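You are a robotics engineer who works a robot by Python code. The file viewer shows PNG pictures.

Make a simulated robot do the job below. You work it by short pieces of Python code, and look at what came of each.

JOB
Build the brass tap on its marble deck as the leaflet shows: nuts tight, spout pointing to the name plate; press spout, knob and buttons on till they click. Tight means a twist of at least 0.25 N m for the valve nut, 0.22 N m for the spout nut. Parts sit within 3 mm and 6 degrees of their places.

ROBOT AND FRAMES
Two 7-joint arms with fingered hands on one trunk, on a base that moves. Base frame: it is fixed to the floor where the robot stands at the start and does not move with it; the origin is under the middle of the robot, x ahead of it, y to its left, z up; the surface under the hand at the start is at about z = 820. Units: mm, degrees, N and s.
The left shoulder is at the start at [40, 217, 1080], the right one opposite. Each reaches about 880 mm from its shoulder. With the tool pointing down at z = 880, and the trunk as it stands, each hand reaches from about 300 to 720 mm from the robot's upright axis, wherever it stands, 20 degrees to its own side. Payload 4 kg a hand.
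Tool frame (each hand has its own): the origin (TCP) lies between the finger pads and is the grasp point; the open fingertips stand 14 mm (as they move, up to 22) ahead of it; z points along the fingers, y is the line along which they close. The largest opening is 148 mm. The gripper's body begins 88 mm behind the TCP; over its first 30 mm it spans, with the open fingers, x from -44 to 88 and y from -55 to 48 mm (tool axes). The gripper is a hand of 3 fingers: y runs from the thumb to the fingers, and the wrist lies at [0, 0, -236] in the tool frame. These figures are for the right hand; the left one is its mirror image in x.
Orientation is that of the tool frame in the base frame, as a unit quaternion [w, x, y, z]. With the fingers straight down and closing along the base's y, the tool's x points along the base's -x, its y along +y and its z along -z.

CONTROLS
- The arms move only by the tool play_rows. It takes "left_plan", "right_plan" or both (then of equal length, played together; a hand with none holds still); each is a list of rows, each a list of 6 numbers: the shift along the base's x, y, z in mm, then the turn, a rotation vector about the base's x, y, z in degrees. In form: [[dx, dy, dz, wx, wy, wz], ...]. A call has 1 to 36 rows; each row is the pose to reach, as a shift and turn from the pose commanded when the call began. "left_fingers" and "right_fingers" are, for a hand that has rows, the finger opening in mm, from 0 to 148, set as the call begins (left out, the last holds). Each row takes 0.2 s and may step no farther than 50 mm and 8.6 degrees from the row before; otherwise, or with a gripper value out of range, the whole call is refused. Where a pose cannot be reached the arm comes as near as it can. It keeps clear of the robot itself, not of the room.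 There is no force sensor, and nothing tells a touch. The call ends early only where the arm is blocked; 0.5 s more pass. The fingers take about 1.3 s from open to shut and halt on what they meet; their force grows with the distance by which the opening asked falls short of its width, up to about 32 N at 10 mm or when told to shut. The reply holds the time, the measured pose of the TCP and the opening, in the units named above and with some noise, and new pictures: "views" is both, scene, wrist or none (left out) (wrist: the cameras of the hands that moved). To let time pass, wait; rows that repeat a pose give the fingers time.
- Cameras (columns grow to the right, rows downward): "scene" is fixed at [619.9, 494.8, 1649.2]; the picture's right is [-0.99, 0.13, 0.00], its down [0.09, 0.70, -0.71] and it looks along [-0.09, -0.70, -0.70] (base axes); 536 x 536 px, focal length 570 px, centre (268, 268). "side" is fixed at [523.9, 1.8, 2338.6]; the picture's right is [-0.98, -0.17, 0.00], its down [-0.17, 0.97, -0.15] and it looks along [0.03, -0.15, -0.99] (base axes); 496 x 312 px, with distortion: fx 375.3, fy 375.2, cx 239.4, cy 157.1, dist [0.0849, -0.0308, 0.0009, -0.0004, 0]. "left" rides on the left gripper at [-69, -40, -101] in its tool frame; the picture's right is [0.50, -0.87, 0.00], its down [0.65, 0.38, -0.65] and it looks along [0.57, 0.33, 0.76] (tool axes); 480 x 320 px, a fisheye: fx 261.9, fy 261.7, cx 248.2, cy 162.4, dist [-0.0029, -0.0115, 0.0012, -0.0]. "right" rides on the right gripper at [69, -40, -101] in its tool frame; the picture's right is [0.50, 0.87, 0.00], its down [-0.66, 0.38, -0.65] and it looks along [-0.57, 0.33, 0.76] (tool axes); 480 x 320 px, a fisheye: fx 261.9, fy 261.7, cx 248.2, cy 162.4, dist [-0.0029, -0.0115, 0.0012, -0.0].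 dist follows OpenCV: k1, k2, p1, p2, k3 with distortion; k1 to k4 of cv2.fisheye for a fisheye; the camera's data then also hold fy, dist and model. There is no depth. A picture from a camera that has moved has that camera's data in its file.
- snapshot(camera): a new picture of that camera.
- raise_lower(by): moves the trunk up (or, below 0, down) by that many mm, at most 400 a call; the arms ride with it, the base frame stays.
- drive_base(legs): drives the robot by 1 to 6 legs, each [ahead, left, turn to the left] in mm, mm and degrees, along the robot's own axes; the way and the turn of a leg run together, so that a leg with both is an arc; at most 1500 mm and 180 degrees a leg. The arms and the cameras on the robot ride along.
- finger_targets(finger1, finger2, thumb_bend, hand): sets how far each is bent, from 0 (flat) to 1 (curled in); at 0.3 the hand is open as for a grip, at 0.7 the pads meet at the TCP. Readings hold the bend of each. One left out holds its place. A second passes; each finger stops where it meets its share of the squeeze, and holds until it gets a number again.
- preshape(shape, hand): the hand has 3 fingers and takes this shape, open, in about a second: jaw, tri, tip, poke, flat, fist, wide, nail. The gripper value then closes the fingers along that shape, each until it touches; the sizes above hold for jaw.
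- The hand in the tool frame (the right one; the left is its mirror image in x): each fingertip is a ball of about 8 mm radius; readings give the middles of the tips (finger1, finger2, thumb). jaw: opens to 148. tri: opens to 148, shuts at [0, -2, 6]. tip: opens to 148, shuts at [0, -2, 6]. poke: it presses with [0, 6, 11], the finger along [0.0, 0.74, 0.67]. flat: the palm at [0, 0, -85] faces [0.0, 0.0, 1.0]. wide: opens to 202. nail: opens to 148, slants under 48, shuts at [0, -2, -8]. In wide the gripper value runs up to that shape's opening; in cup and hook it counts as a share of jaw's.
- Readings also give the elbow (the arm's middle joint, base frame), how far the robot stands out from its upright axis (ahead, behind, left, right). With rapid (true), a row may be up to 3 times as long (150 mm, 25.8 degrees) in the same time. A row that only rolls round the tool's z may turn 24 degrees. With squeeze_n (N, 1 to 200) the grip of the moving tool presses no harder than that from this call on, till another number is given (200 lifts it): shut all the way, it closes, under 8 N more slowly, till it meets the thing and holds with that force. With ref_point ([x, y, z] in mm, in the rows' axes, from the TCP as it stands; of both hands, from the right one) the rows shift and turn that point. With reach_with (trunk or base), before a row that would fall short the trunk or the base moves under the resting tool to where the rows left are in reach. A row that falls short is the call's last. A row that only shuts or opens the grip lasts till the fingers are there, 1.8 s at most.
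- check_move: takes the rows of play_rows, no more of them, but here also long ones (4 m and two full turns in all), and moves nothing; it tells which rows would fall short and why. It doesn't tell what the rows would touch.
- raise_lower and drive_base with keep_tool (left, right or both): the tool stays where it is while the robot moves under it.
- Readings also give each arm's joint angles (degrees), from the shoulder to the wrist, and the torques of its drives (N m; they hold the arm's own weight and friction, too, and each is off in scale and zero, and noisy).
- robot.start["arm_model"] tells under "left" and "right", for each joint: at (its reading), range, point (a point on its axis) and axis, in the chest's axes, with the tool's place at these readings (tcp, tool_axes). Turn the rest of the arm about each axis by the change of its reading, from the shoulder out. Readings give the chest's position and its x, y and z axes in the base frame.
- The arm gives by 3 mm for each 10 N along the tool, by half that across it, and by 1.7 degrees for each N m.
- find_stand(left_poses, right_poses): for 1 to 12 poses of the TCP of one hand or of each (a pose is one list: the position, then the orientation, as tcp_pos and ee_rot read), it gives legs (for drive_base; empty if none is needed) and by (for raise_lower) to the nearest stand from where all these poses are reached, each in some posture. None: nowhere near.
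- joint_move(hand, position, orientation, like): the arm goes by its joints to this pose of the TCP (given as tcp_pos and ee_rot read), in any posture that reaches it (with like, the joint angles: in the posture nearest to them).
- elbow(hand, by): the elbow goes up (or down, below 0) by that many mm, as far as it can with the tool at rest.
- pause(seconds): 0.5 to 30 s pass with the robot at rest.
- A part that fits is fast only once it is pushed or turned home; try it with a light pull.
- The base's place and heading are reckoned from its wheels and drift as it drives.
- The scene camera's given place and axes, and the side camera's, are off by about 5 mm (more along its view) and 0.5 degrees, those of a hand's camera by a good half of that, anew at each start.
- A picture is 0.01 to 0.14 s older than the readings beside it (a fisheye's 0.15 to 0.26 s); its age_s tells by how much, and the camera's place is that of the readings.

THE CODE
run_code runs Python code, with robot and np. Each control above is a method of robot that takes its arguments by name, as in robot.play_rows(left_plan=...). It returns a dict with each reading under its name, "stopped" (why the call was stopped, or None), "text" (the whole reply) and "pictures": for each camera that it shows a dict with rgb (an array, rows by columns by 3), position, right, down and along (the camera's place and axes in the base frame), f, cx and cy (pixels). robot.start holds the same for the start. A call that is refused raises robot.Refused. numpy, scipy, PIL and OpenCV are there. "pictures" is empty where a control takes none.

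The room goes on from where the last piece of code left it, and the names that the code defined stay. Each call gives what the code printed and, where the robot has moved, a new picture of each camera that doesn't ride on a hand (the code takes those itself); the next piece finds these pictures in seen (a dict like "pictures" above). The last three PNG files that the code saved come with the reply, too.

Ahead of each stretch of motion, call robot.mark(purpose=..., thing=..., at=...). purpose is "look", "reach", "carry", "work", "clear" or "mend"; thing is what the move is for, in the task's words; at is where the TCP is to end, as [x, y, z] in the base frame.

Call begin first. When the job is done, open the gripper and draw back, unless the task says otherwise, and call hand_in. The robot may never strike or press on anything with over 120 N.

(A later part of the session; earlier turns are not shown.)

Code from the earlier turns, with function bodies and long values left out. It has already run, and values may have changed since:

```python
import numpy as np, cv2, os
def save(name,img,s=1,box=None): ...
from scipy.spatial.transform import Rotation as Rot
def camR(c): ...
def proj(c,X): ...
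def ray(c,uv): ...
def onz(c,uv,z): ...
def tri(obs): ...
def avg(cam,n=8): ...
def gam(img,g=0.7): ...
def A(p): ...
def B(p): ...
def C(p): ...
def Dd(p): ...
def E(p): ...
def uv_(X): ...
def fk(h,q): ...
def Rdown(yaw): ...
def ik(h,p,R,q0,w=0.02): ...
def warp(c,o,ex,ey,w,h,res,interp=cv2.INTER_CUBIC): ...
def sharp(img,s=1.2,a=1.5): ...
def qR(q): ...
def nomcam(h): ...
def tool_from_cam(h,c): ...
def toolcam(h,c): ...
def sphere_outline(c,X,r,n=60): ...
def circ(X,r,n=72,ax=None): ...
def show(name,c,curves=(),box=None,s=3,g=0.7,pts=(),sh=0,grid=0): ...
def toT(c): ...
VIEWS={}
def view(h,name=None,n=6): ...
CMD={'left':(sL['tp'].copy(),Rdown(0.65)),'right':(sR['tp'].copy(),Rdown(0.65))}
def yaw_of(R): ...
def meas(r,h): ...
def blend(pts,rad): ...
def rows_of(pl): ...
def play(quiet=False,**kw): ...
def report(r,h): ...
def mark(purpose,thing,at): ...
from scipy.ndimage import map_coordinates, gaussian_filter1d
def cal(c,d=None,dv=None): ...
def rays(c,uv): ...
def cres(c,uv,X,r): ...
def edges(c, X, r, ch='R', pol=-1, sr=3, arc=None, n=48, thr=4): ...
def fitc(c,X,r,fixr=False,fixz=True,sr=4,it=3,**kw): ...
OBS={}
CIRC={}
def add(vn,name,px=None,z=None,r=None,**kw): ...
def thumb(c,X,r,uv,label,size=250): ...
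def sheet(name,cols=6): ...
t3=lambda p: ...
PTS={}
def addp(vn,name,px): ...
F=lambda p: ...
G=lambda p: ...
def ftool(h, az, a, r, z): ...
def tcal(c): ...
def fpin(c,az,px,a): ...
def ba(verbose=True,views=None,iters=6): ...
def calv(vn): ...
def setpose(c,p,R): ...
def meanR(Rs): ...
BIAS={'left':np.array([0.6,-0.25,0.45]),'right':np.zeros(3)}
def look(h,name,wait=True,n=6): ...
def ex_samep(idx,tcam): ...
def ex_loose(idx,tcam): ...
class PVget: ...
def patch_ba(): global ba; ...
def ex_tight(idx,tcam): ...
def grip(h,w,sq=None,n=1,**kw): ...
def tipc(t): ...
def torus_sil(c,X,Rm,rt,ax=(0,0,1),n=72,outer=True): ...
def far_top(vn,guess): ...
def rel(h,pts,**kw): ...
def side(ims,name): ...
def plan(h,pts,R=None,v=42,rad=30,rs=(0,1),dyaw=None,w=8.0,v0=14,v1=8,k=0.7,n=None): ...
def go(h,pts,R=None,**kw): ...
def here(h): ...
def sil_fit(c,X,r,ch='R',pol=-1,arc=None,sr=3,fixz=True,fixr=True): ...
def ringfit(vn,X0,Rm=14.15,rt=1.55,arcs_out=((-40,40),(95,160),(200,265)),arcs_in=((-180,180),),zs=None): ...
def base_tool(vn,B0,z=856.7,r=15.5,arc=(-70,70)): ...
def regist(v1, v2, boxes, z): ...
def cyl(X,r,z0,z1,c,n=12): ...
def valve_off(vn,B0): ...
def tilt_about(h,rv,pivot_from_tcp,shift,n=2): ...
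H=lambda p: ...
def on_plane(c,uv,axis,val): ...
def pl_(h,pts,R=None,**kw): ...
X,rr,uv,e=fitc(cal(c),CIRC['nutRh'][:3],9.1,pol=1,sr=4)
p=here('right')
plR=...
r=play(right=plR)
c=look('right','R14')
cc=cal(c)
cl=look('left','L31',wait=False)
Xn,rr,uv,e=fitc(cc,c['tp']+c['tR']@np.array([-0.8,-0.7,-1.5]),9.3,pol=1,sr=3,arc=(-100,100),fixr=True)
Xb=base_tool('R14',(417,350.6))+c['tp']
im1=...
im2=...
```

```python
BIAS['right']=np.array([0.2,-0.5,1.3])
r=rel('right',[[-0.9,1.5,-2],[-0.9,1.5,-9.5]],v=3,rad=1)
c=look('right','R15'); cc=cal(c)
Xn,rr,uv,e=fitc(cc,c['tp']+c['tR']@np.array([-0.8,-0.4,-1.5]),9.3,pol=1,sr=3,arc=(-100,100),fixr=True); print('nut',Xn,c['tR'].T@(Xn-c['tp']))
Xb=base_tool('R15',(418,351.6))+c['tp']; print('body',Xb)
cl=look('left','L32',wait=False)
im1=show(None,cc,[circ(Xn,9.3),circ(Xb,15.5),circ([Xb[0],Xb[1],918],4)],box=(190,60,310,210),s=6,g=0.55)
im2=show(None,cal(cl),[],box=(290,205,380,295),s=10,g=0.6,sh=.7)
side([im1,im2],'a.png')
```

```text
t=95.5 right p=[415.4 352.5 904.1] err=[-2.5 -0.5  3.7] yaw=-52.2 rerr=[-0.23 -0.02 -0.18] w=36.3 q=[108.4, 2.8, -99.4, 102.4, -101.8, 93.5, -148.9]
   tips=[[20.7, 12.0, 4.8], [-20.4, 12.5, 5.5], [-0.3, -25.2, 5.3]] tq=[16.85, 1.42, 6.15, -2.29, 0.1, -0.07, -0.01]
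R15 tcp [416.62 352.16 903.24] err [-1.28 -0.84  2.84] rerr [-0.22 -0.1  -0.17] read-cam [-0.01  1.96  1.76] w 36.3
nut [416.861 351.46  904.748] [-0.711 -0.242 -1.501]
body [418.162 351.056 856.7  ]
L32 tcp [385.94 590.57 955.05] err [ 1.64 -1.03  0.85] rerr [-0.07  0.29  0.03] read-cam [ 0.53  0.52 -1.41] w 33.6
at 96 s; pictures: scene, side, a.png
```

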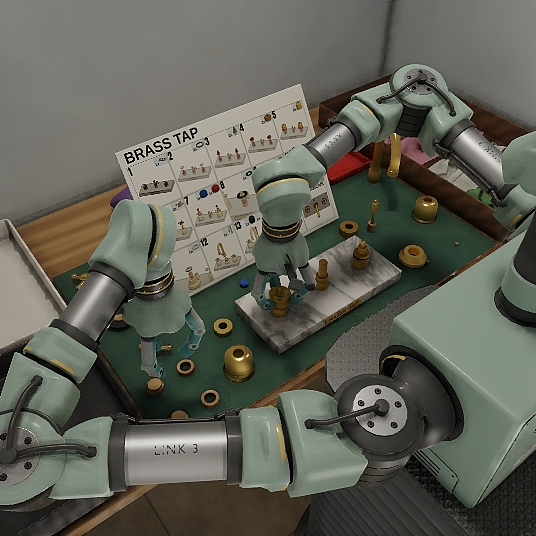

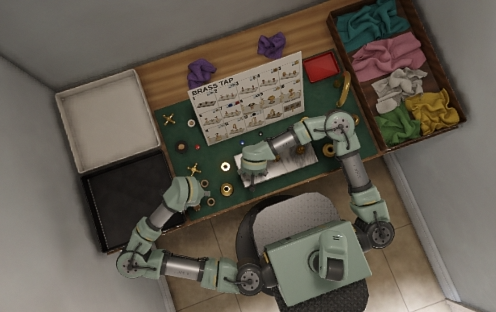

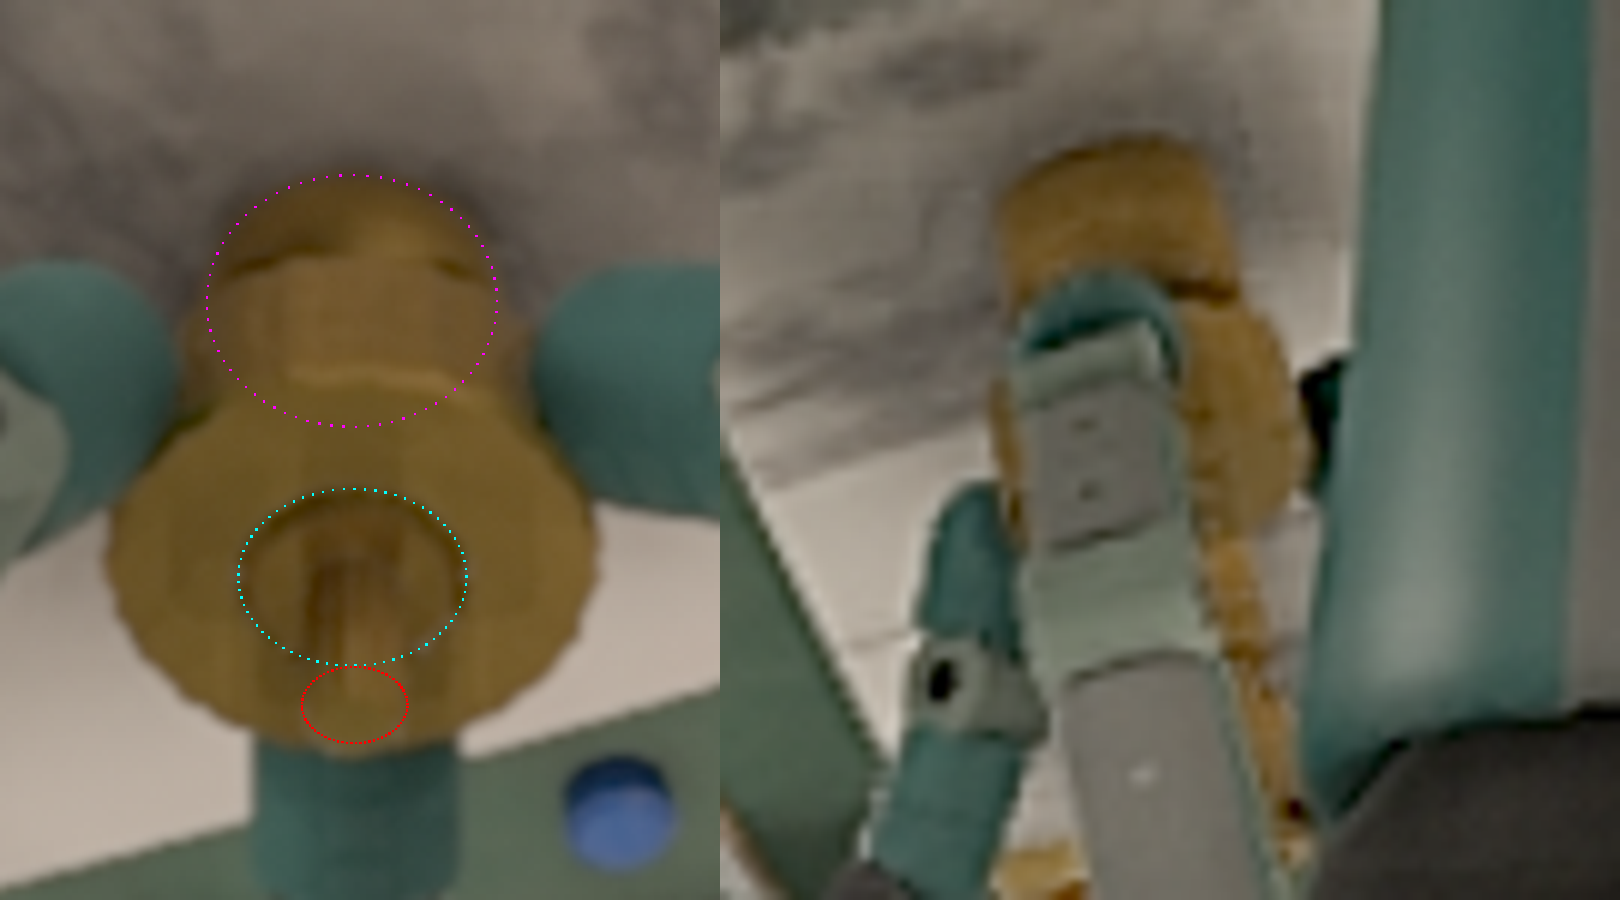

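```python
mark('work','valve nut',[417.5,351.5,890])
r=rel('right',[[0.3,0,-6.5]],v=2.5)
c=look('right','R16'); cc=cal(c); cl=look('left','L33',wait=False)
Xb=base_tool('R16',(418,351.6),arc=(-45,45))+c['tp']; print('body',Xb)
im1=show(None,cc,[circ(Xb,15.5),circ([Xb[0],Xb[1],918],4)],box=(190,60,310,210),s=6,g=0.55)
im2=show(None,cal(cl),[],box=(290,205,380,295),s=10,g=0.6,sh=.7)
side([im1,im2],'a.png')
```

```text
t=97.0 right p=[415.5 351.3 897.5] err=[-2.7 -1.7  3.6] yaw=-52.2 rerr=[-0.11 -0.12 -0.18] w=36.7 q=[107.9, 2.9, -99.8, 102.7, -102.3, 93.1, -148.4]
   tips=[[21.0, 12.9, 4.5], [-22.3, 13.7, 6.4], [-0.3, -25.2, 5.3]] tq=[16.16, 0.68, 5.88, -1.02, 0.56, 0.18, -0.02]
R16 tcp [417.54 352.35 896.49] err [-0.66 -0.65  2.59] rerr [-0.08 -0.11 -0.19] read-cam [-1.22 -0.45  1.84] w 36.7
L33 tcp [386.05 590.57 954.99] err [ 1.75 -1.03  0.79] rerr [-0.07  0.29  0.02] read-cam [ 0.5   0.43 -1.31] w 33.6
body [417.798 351.884 856.7  ]
at 98 s; pictures: scene, side, a.png
```

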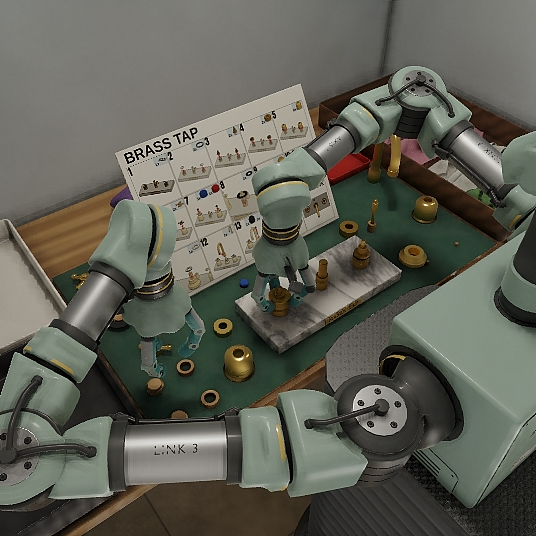

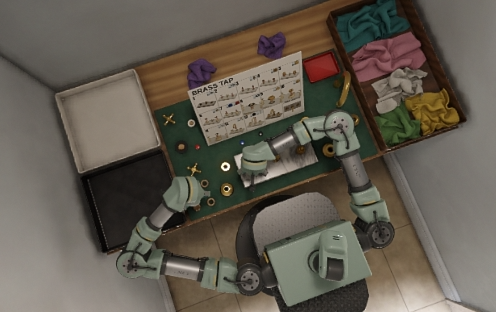

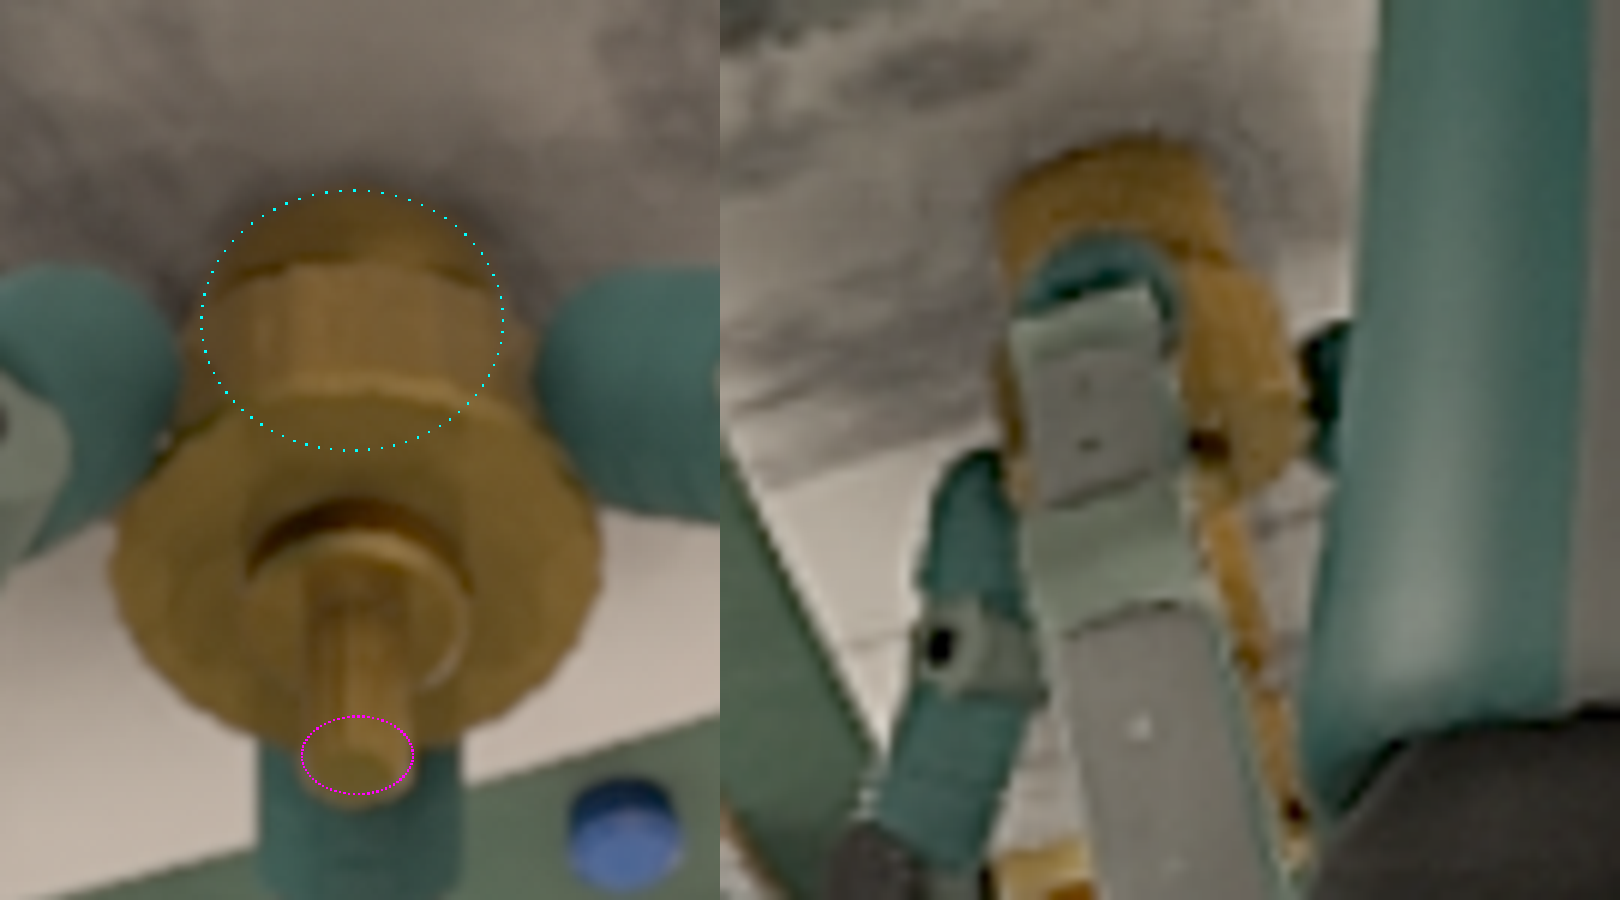

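```python
def turn_rows(h,deg,dz,off_tool=(0,0,0),step=16,shift=(0,0,0),dz0=0):
    n=int(np.ceil(abs(deg)/step)); o=CMD[h][1]@np.array(off_tool,float); o[2]=0; pl=[]
    for i in range(1,n+1):
        f=i/n; rv=np.array([0,0,np.radians(deg*f)]); Rm=Rot.from_rotvec(rv).as_matrix()
        pl.append((o-Rm@o+np.array([0,0,dz0+dz*f])+np.array(shift)*min(1,2*f),rv))
    return pl
pl=turn_rows('right',-100,-0.8,(-0.7,-0.3,0),step=12.5,dz0=-1.5)
try: print(robot.check_move(right_plan=rows_of(pl))['text'])
except Exception as e: print(e)
pl=[(np.array([0,0,-1.5]),np.zeros(3))]+pl
r=play(right=pl,rapid=True)
c=look('right','R17'); cc=cal(c); cl=look('left','L34',wait=False)
im1=show(None,cc,[circ([417.8,351.6,918],4)],box=(190,60,310,210),s=6,g=0.55)
im2=show(None,cal(cl),[],box=(290,205,380,295),s=10,g=0.6,sh=.7)
side([im1,im2],'a.png')
```

```text
every row is in reach
right fingertips at the last pose, as now bent (base frame): [[522.0, -209.0, 887.0], [486.0, -186.0, 886.0], [525.0, -166.0, 887.0]]
t=99.8 right p=[417.2 351.3 895.4] err=[-2.  -1.   3.8] yaw=-151.9 rerr=[0.   0.   0.09] w=37.1 q=[102.0, 3.5, -94.0, 102.4, -110.6, 101.6, -51.2]
   tips=[[20.9, 11.9, 5.2], [-22.0, 12.6, 5.0], [-0.3, -25.2, 5.3]] tq=[14.06, 0.28, 4.44, -1.57, -0.06, 0.07, 0.0]
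R17 tcp [417.59 350.67 895.97] err [-1.56 -1.65  4.37] rerr [-0.06  0.05  0.1 ] read-cam [ 1.68  2.18 -0.62] w 37.2
L34 tcp [385.72 590.54 955.14] err [ 1.42 -1.06  0.94] rerr [-0.02  0.21  0.03] read-cam [ 0.44  0.43 -1.4 ] w 33.6
at 100 s; pictures: scene, side, a.png
```

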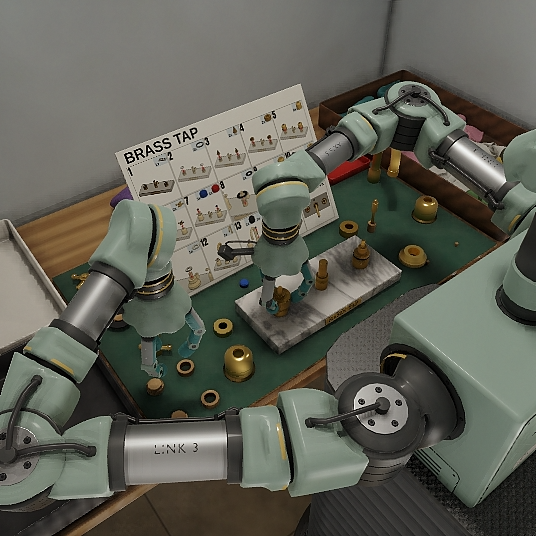

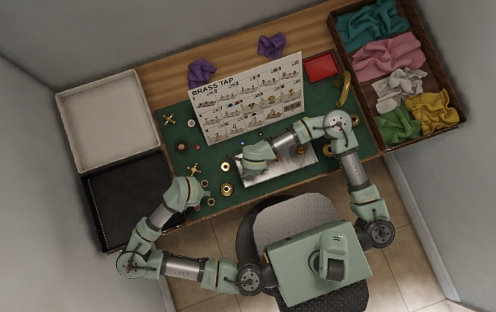

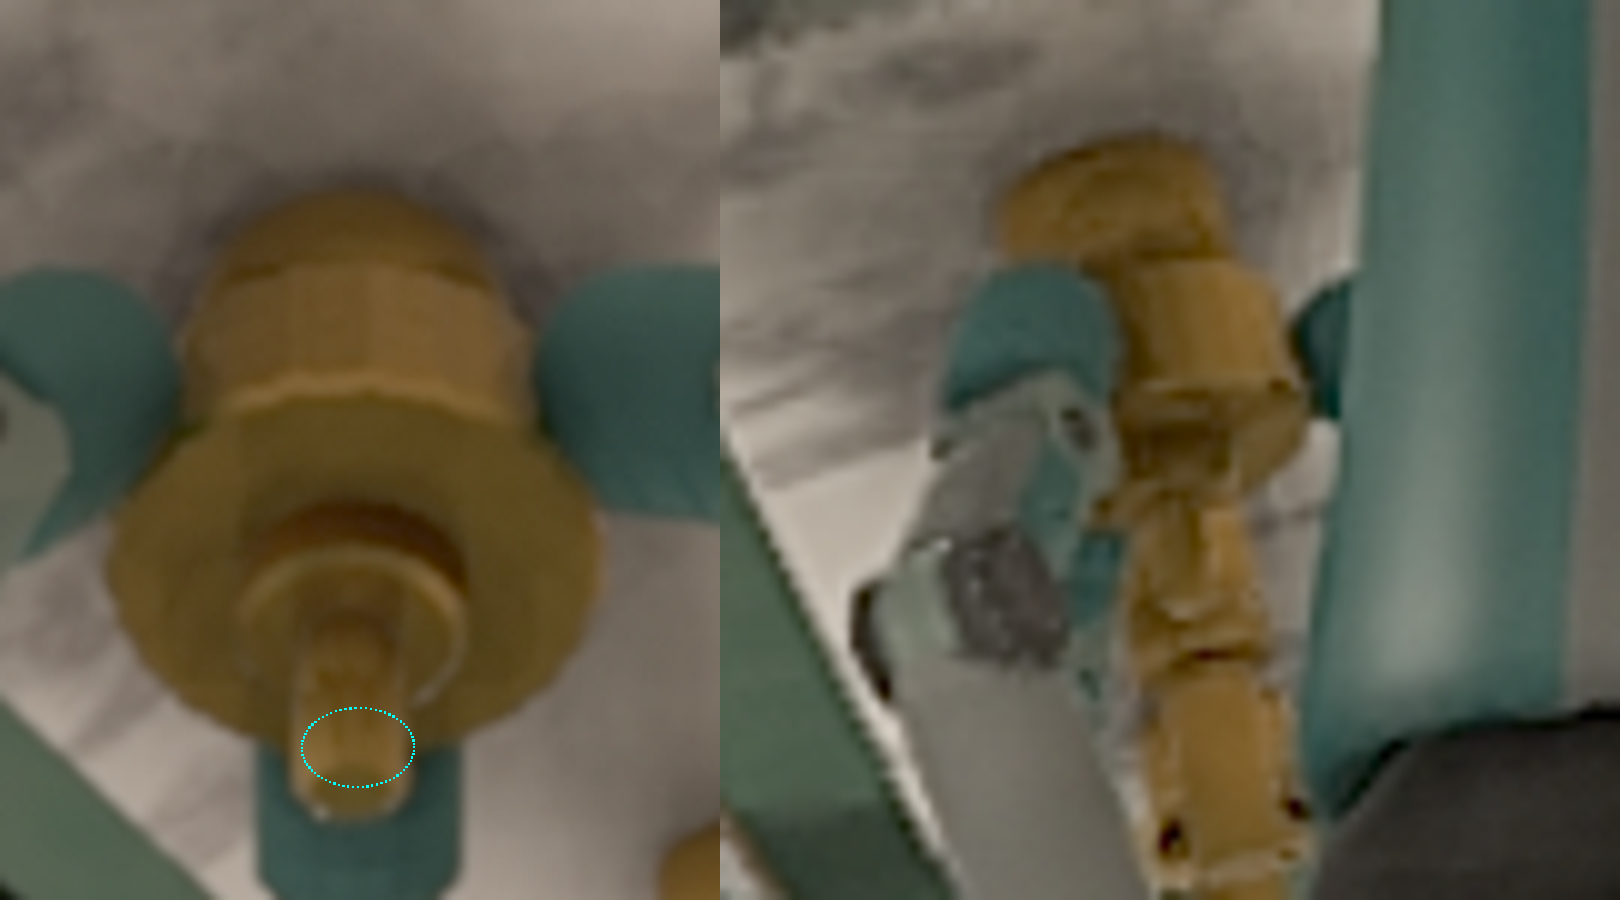

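```python
r=play(right=turn_rows('right',-105,-0.7,(-0.7,-0.3,0),step=18),rapid=True,squeeze_n=10)
if abs(r['right_joint torques'][6])<0.25:
    r=play(right=turn_rows('right',-105,-0.9,(-0.7,-0.3,0),step=18),rapid=True)
c=look('right','R18'); cc=cal(c); cl=look('left','L35',wait=False)
im1=show(None,cc,[],box=(190,60,310,210),s=6,g=0.55)
im2=show(None,cal(cl),[],box=(290,205,380,295),s=10,g=0.6,sh=.7)
side([im1,im2],'a.png')
```

```text
t=102.0 right p=[416.  350.1 895.4] err=[-2.3 -1.4  4.5] yaw=103.3 rerr=[-0.11  0.02  0.32] w=38.3 q=[93.9, 3.4, -83.9, 102.7, -124.3, 117.3, 47.7]
   tips=[[20.9, 11.9, 5.2], [-21.9, 12.6, 4.9], [0.3, -26.3, 4.2]] tq=[14.83, 0.36, 4.79, -0.93, 0.21, 0.36, 0.0]
t=103.7 right p=[415.6 352.1 894.5] err=[-2.1 -0.5  4.5] yaw=-1.8 rerr=[ 0.06 -0.1   0.24] w=38.8 q=[84.9, 1.9, -74.9, 102.9, -141.5, 133.7, 142.9]
   tips=[[20.2, 13.0, 5.6], [-21.9, 12.9, 5.3], [0.3, -26.3, 4.2]] tq=[14.9, -0.49, 4.78, -0.6, -0.06, 0.19, 0.01]
R18 tcp [417.1  353.21 894.9 ] err [-0.6   0.62  4.9 ] rerr [ 0.16 -0.18  0.14] read-cam [-0.34 -0.62 -0.33] w 38.8
L35 tcp [385.7  590.54 955.09] err [ 1.4  -1.06  0.89] rerr [-0.02  0.21  0.03] read-cam [ 0.47  0.43 -1.31] w 33.6
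at 104 s; pictures: scene, side, a.png
```

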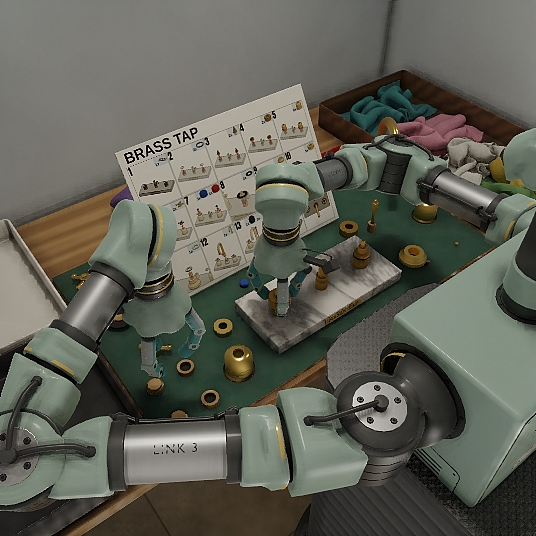

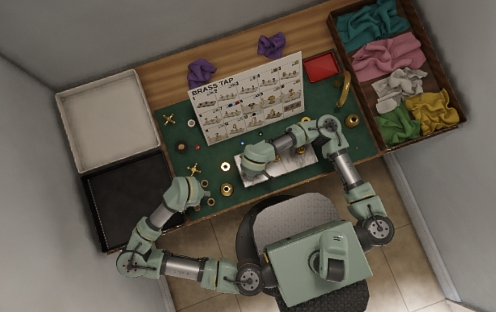

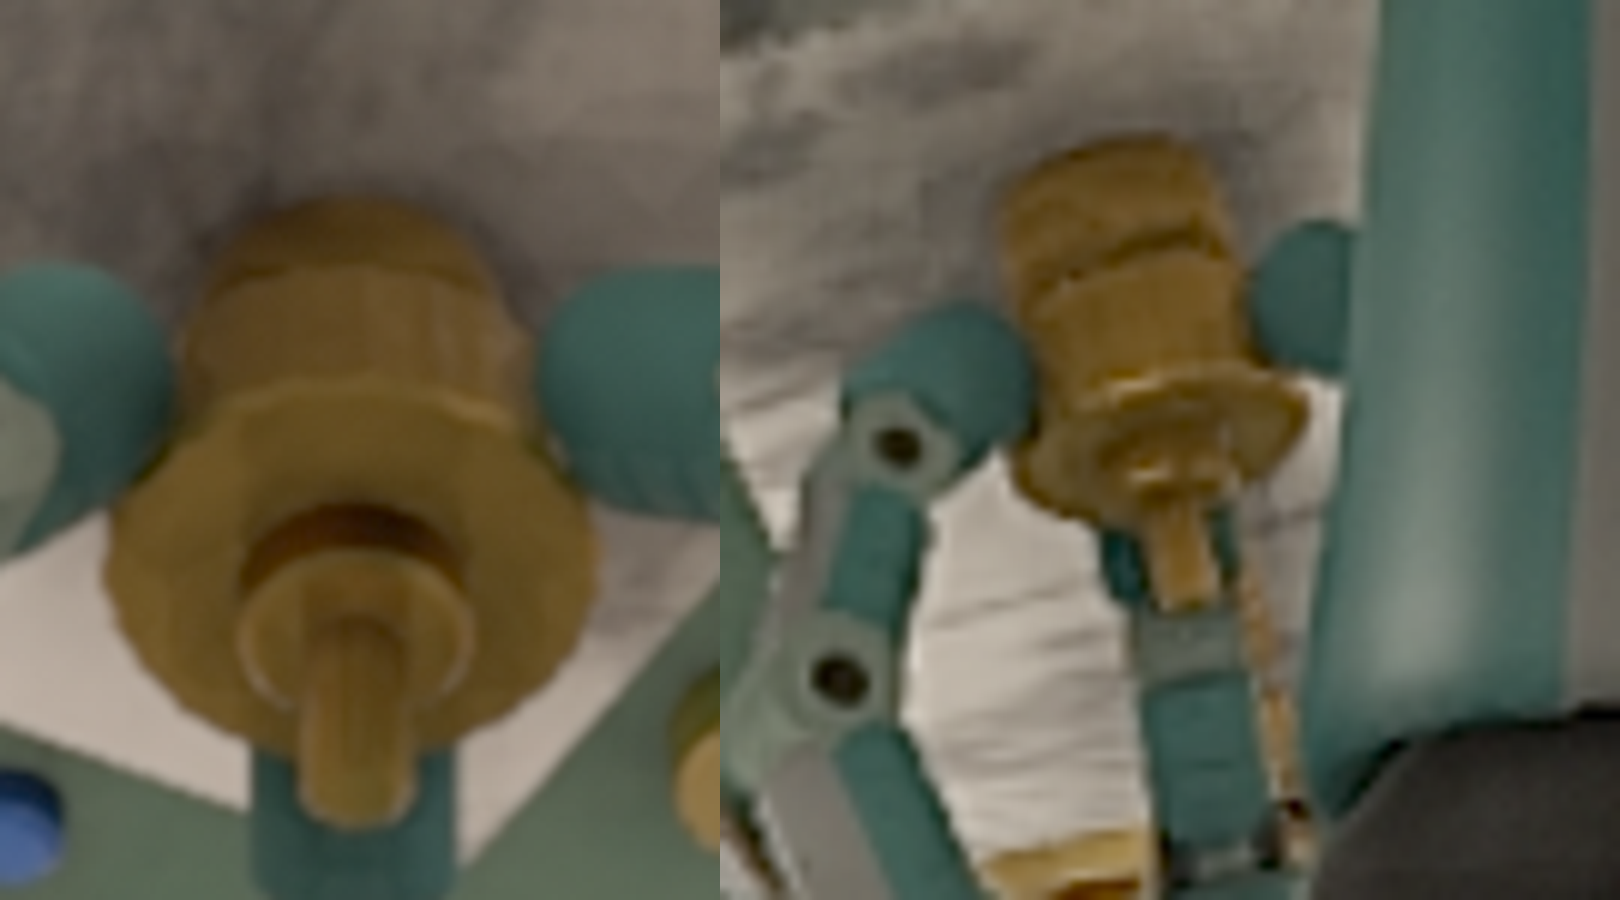

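```python
ims=[]
for vn in ['L32','L33','L34','L35']:
    c=cal(vn); ims.append(show(None,c,[circ([417,350.7,z],20.1) for z in (898,880)],box=(312,214,356,268),s=9,g=0.7,sh=1))
side(ims,'a.png')
ims=[]
for vn in ['R16','R17','R18']:
    ims.append(show(None,VIEWS[vn],box=(215,85,285,205),s=7.5,g=0.7,sh=1.5))
side(ims,'b.png')
# vertical profiles
import matplotlib; matplotlib.use('Agg'); import matplotlib.pyplot as plt
fig,ax=plt.subplots(2,1,figsize=(14,8))
for vn in ['R15','R16','R17','R18']:
    ax[0].plot(np.arange(80,205)+.5,VIEWS[vn]['rgb'][80:205,246:252,0].mean(1)-VIEWS[vn]['rgb'][80:205,246:252,2].mean(1),label=vn)
for vn in ['L32','L33','L34','L35']:
    c=cal('L35'); zs=np.arange(870,905,0.1); az=np.radians(45)
    P=np.stack([417+20*np.cos(az)+0*zs,350.7+20*np.sin(az)+0*zs,zs],1); uv=proj(c,P)-.5
    ax[1].plot(zs,map_coordinates(VIEWS[vn]['rgb'][...,0],[uv[:,1],uv[:,0]],order=3),label=vn)
ax[0].legend(); ax[1].legend(); ax[0].grid(); ax[1].grid(); plt.savefig('c.png',dpi=90); plt.close()
```

```text
Traceback (most recent call last):
  File "code70", line 11, in <module>
    import matplotlib; matplotlib.use('Agg'); import matplotlib.pyplot as plt
    ^^^^^^^^^^^^^^^^^
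ModuleNotFoundError: No module named 'matplotlib'
at 104 s; pictures: a.png, b.png
```

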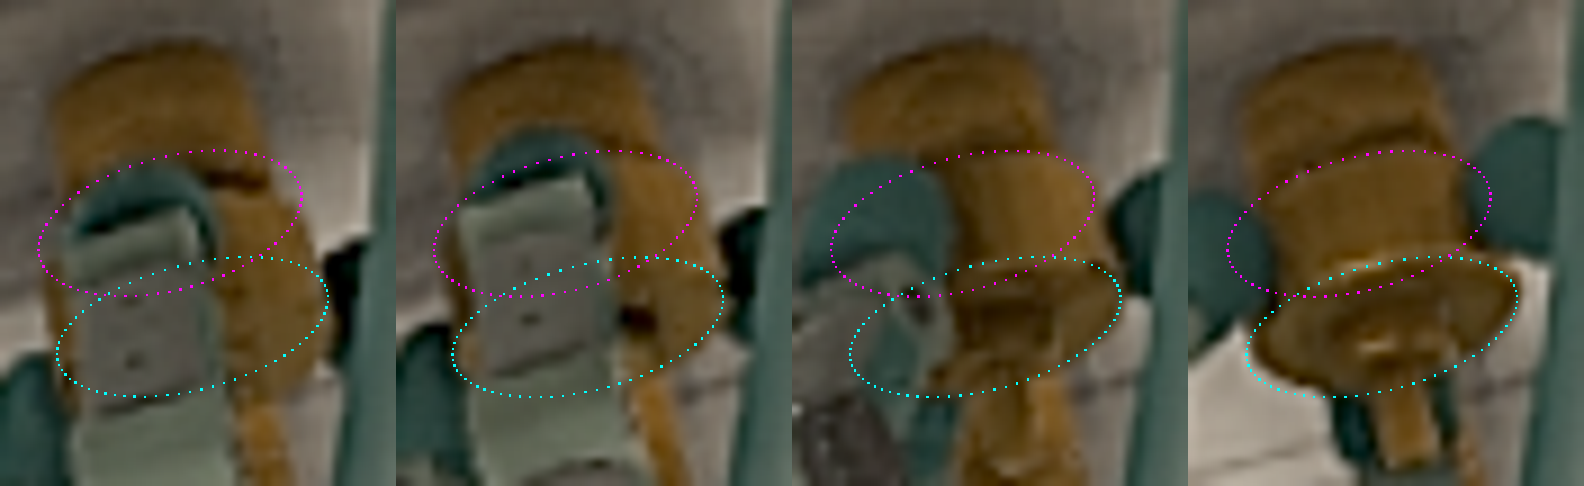

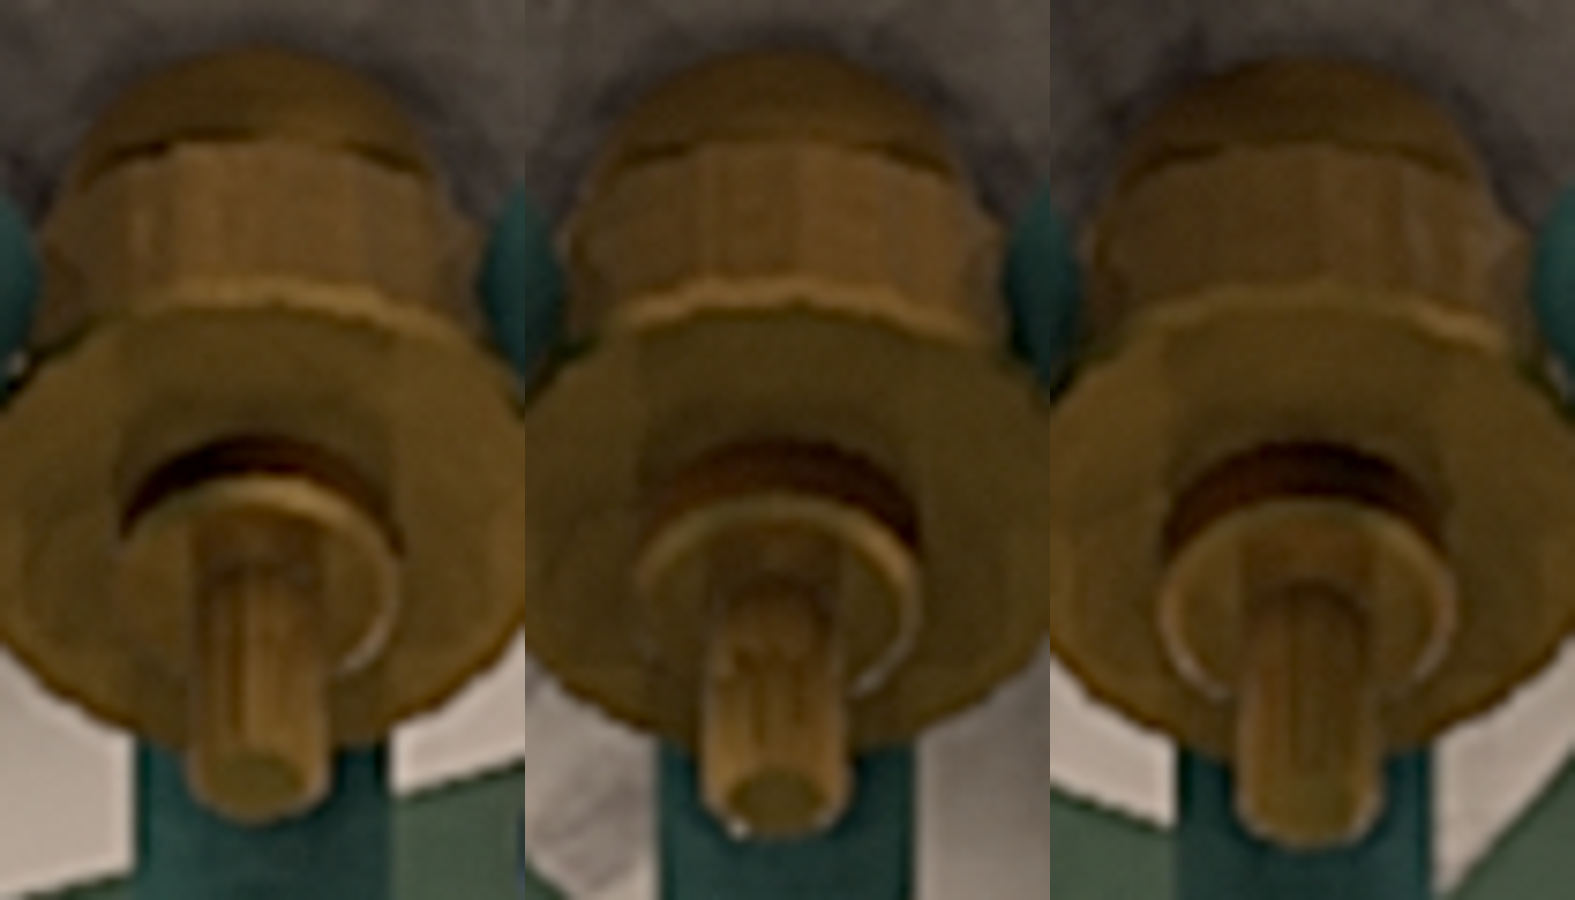

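```python
r=rel('right',[[0,0,6.5]],v=3.5)
c=look('right','R19'); cl=look('left','L36',wait=False)
ims=[show(None,VIEWS[vn],box=(215,85,285,205),s=5,g=0.7,sh=1.5) for vn in ['R18','R19']]
ims+=[show(None,cal(vn),[circ([417,350.7,z],20.1) for z in (898,880)],box=(312,214,356,268),s=9,g=0.7,sh=1) for vn in ['L35','L36']]
side(ims,'a.png')
```

```text
t=105.2 right p=[415.  350.3 895.5] err=[-2.7 -2.3 -1. ] yaw=-1.9 rerr=[0.   0.   0.15] w=38.4 q=[85.1, 1.9, -74.8, 103.2, -141.4, 133.9, 143.1]
   tips=[[20.2, 13.0, 5.6], [-22.4, 12.7, 6.9], [0.3, -26.3, 4.2]] tq=[19.22, -1.19, 7.62, 0.57, 0.64, 0.55, 0.05]
R19 tcp [416.12 351.78 895.86] err [-1.59 -0.8  -0.64] rerr [ 0.09 -0.13  0.17] read-cam [ 0.54 -1.27 -0.27] w 38.3
L36 tcp [385.92 590.87 955.25] err [ 1.62 -0.73  1.05] rerr [-0.08  0.23  0.02] read-cam [ 0.59  0.39 -1.42] w 33.6
at 106 s; pictures: scene, side, a.png
```

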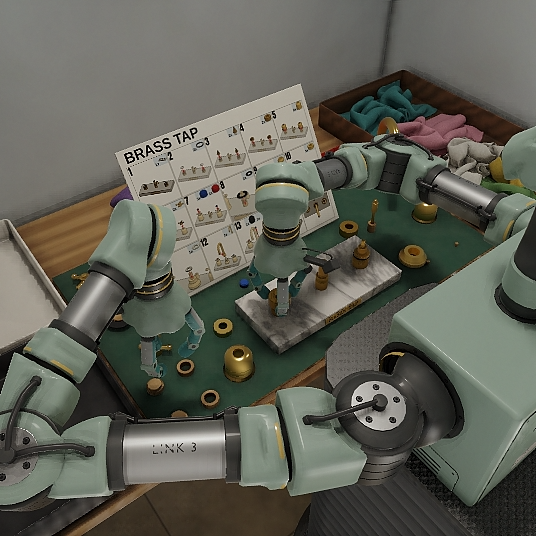

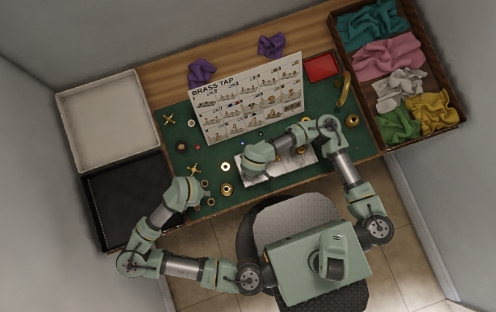

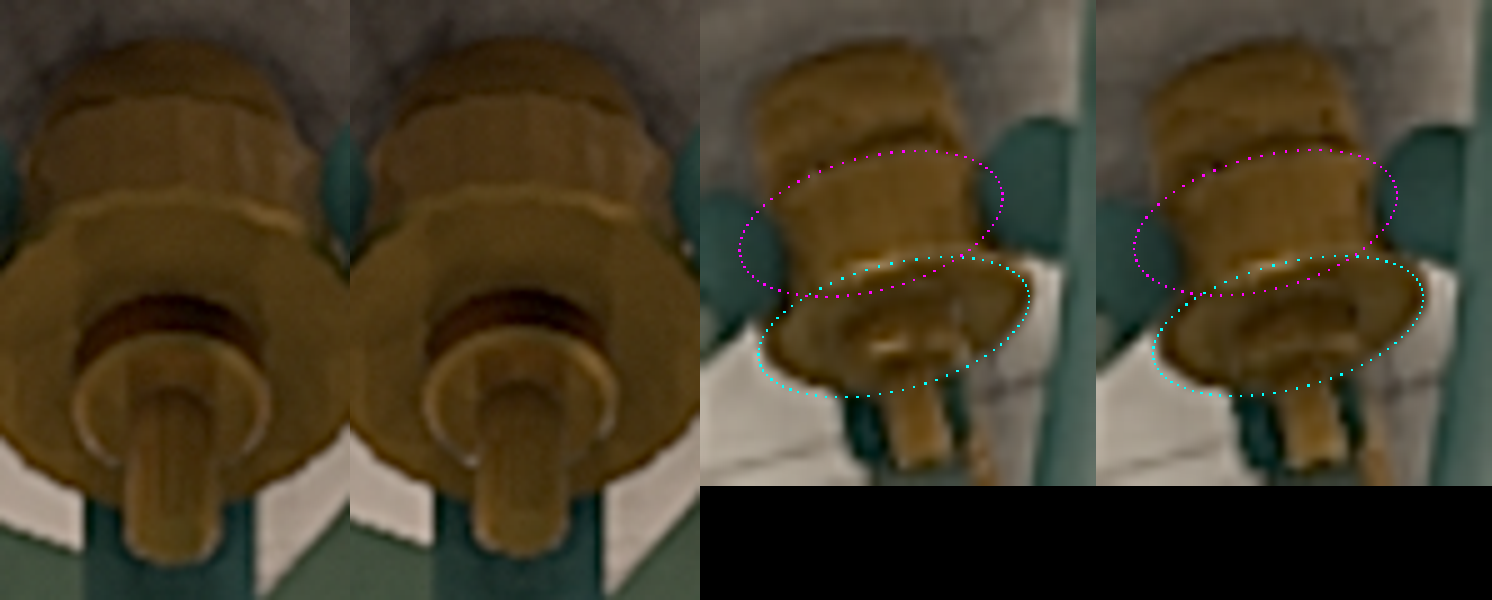

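```python
def regrip(h,deg,dz,opening,sq,off=(-0.5,-0.4,0),shift=(0,0,0)):
    first=np.array([0,0,dz])+np.array(shift)
    pl=[(first,np.zeros(3))]+[(dp+first,rv) for dp,rv in turn_rows(h,deg,0,off,step=23)]
    play(**{h:pl,h+'_fingers':opening},rapid=True,quiet=True)
    return grip(h,0,sq)
def stroke(h,deg,parts,pitch,off=(-0.5,-0.4,0),lim=0.2,sgn=1,step=18):
    for i in range(parts):
        r=play(**{h:turn_rows(h,-deg/parts,-pitch*deg/parts/360,off,step=step)},rapid=True)
        if abs(r[h+'_joint torques'][6])>lim or r['stopped']: break
    return r
def nutpics(vr,vl):
    look('right',vr); look('left',vl,wait=False)
    side([show(None,VIEWS[vr],box=(200,75,300,215),s=5,g=0.7,sh=1.5),show(None,cal(vl),[circ([417,350.7,z],20.1) for z in (898,880)],box=(312,214,356,268),s=13,g=0.7,sh=1)],'a.png')
regrip('right',312,-3.7,52,9)
r=stroke('right',312,2,1.6)
nutpics('R20','L37')
```

```text
t=110.8 right p=[416.1 351.3 894. ] err=[-2.1 -1.5  1.2] yaw=-50.1 rerr=[-0.12  0.1  -0.11] w=36.6 q=[108.3, 2.6, -101.9, 102.9, -100.9, 90.2, -149.6]
   tips=[[23.1, 12.3, 5.2], [-23.2, 12.9, 5.6], [0.3, -24.8, 6.0]] tq=[17.31, 1.42, 6.37, -2.3, 0.0, -0.03, -0.05]
t=113.2 right p=[416.6 349.9 892.2] err=[-1.8 -1.7  0.1] yaw=154.0 rerr=[ 0.11  0.03 -0.02] w=36.6 q=[100.1, 3.8, -92.3, 102.9, -113.3, 104.0, 2.6]
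   tips=[[21.8, 13.5, 4.2], [-23.3, 11.6, 6.2], [-0.4, -25.8, 5.6]] tq=[18.34, 0.98, 6.45, -1.38, 0.33, 0.49, -0.06]
t=115.6 right p=[415.8 349.9 892.8] err=[-1.9 -2.7  1.4] yaw=-2.4 rerr=[-0.04 -0.16 -0.42] w=36.8 q=[85.0, 2.1, -75.8, 103.2, -140.7, 132.4, 144.4]
   tips=[[20.7, 13.0, 4.8], [-23.3, 11.6, 6.2], [0.1, -24.7, 6.1]] tq=[16.79, -1.34, 6.49, 0.22, 0.58, 0.62, 0.01]
R20 tcp [417.28 351.32 892.45] err [-0.43 -1.27  1.04] rerr [-0.07 -0.1  -0.43] read-cam [-0.09 -1.23  0.91] w 36.5
L37 tcp [385.75 590.84 955.16] err [ 1.45 -0.76  0.96] rerr [-0.08  0.23  0.03] read-cam [ 0.5   0.45 -1.43] w 33.6
at 116 s; pictures: scene, side, a.png
```

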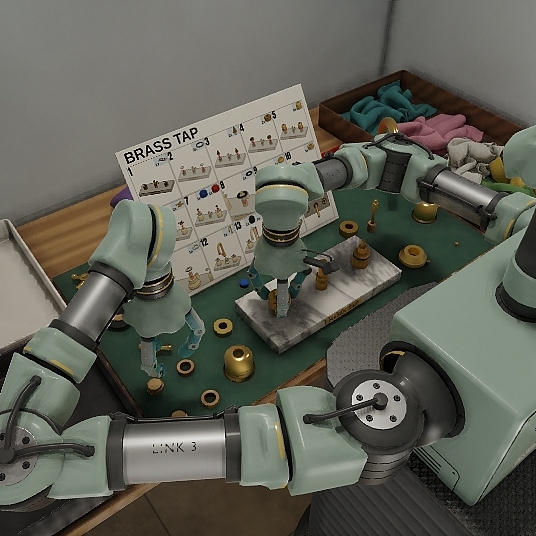

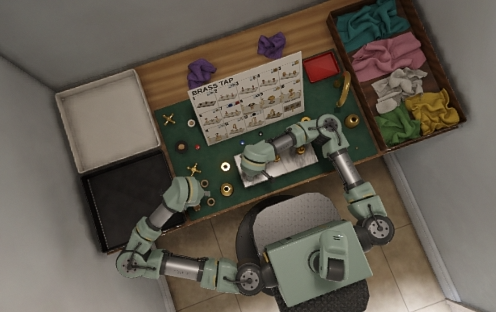

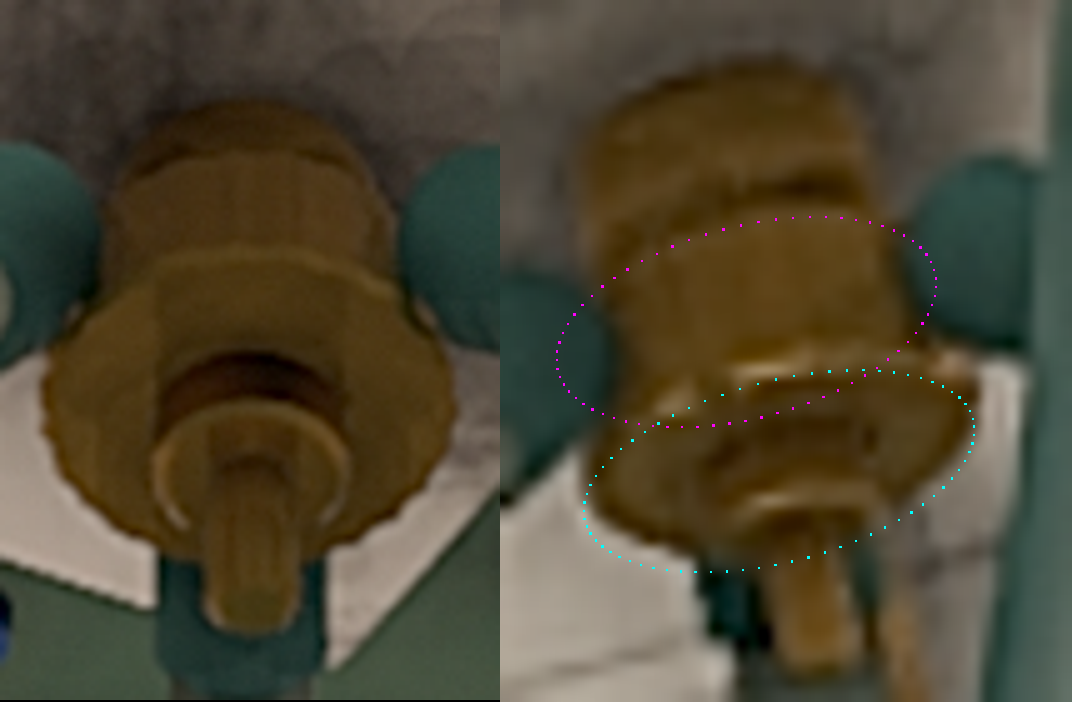

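```python
regrip('right',312,-0.2,52,9,shift=(0,-0.4,0))
r=stroke('right',312,2,2.0)
nutpics('R21','L38')
```

```text
t=121.8 right p=[415.7 350.7 891.9] err=[-2.4 -1.7  0.7] yaw=-50.0 rerr=[-0.01  0.11  0.05] w=37.8 q=[108.8, 2.3, -102.9, 102.9, -100.1, 88.8, -149.2]
   tips=[[22.2, 13.4, 4.9], [-22.7, 14.4, 6.5], [-0.3, -26.2, 5.9]] tq=[17.07, 2.25, 6.54, -2.29, 0.05, -0.12, -0.03]
t=124.2 right p=[417.3 351.6 891.9] err=[-1.2  0.4  1.6] yaw=153.8 rerr=[ 0.03 -0.11 -0.19] w=35.9 q=[99.8, 3.8, -92.9, 103.3, -113.6, 103.2, 3.5]
   tips=[[22.2, 13.4, 4.9], [-23.3, 12.9, 5.3], [-0.3, -26.2, 5.9]] tq=[16.39, 0.57, 6.06, -0.77, 0.48, 0.43, 0.01]
t=126.4 right p=[415.4 350.8 889.6] err=[-2.3 -1.4  0.1] yaw=-1.9 rerr=[-0.21  0.14  0.09] w=37.3 q=[84.7, 2.1, -76.4, 102.9, -140.5, 131.7, 144.5]
   tips=[[22.2, 13.4, 4.9], [-23.3, 12.9, 5.3], [-0.3, -26.2, 5.9]] tq=[16.94, -0.56, 6.77, -0.43, 0.07, 0.07, 0.04]
R21 tcp [417.28 352.18 890.12] err [-0.43 -0.01  0.64] rerr [-0.16  0.15  0.09] read-cam [-0.61 -1.22 -0.54] w 37.7
L38 tcp [385.06 591.62 955.49] err [0.76 0.02 1.29] rerr [-0.07  0.28  0.03] read-cam [-0.63  2.56 -0.81] w 33.6
at 127 s; pictures: scene, side, a.png
```

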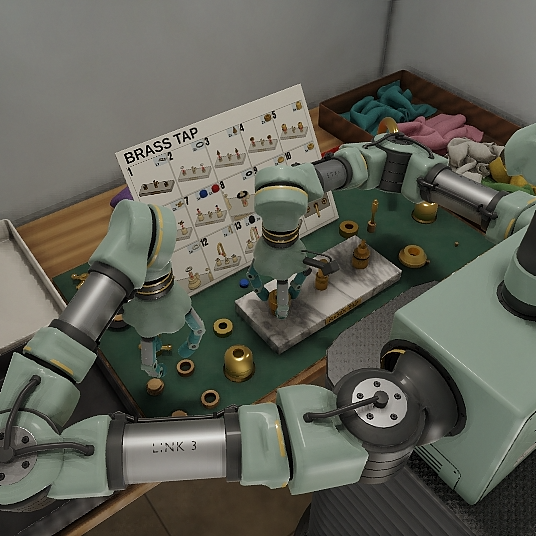

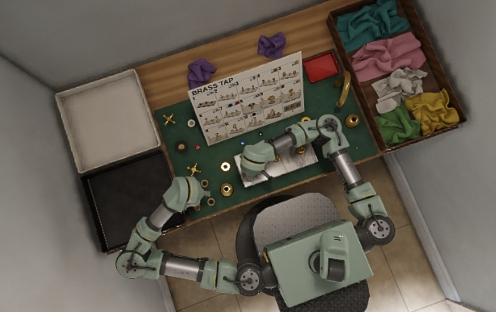

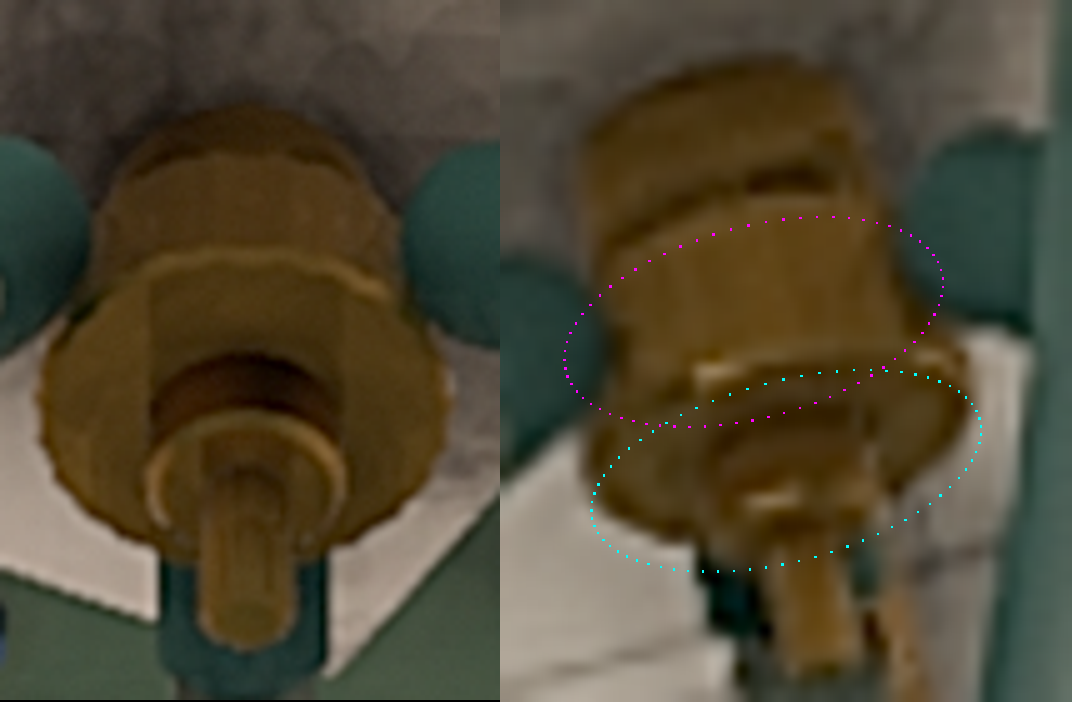

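```python
regrip('right',312,0,52,9)
r=stroke('right',312,2,1.6)
nutpics('R22','L39')
```

```text
t=132.6 right p=[415.6 350.7 889.6] err=[-2.6 -1.7  0.1] yaw=-50.1 rerr=[-0.13  0.22 -0.11] w=33.6 q=[108.7, 2.3, -103.2, 102.9, -100.0, 88.5, -149.1]
   tips=[[22.2, 12.9, 6.2], [-21.5, 13.3, 6.4], [0.0, -25.8, 6.2]] tq=[17.38, 1.77, 6.35, -2.12, 0.0, -0.05, -0.07]
t=135.0 right p=[417.5 351.4 890.3] err=[-1.   0.2  1.5] yaw=154.0 rerr=[ 0.11  0.03 -0.02] w=34.6 q=[99.9, 3.7, -93.4, 103.2, -113.1, 102.4, 3.6]
   tips=[[21.7, 11.9, 6.2], [-22.4, 12.2, 5.3], [0.0, -25.8, 6.2]] tq=[17.26, 0.62, 6.89, -0.86, 0.58, 0.41, -0.03]
t=137.3 right p=[415.5 350.7 889.8] err=[-2.2 -1.5  1.7] yaw=-2.2 rerr=[-0.2  -0.11 -0.17] w=33.9 q=[85.8, 2.4, -77.2, 103.3, -138.4, 129.8, 146.2]
   tips=[[20.5, 13.4, 6.1], [-22.8, 11.9, 5.9], [0.0, -25.8, 6.2]] tq=[16.08, -1.5, 6.17, 0.42, 0.67, 0.49, 0.0]
R22 tcp [416.28 352.1  889.63] err [-1.43 -0.09  1.54] rerr [-0.05 -0.1  -0.26] read-cam [ 0.97 -1.24  0.62] w 33.9
L39 tcp [385.24 591.58 955.35] err [ 0.94 -0.02  1.15] rerr [-0.07  0.29  0.03] read-cam [-0.64  2.46 -0.92] w 33.6
at 138 s; pictures: scene, side, a.png
```

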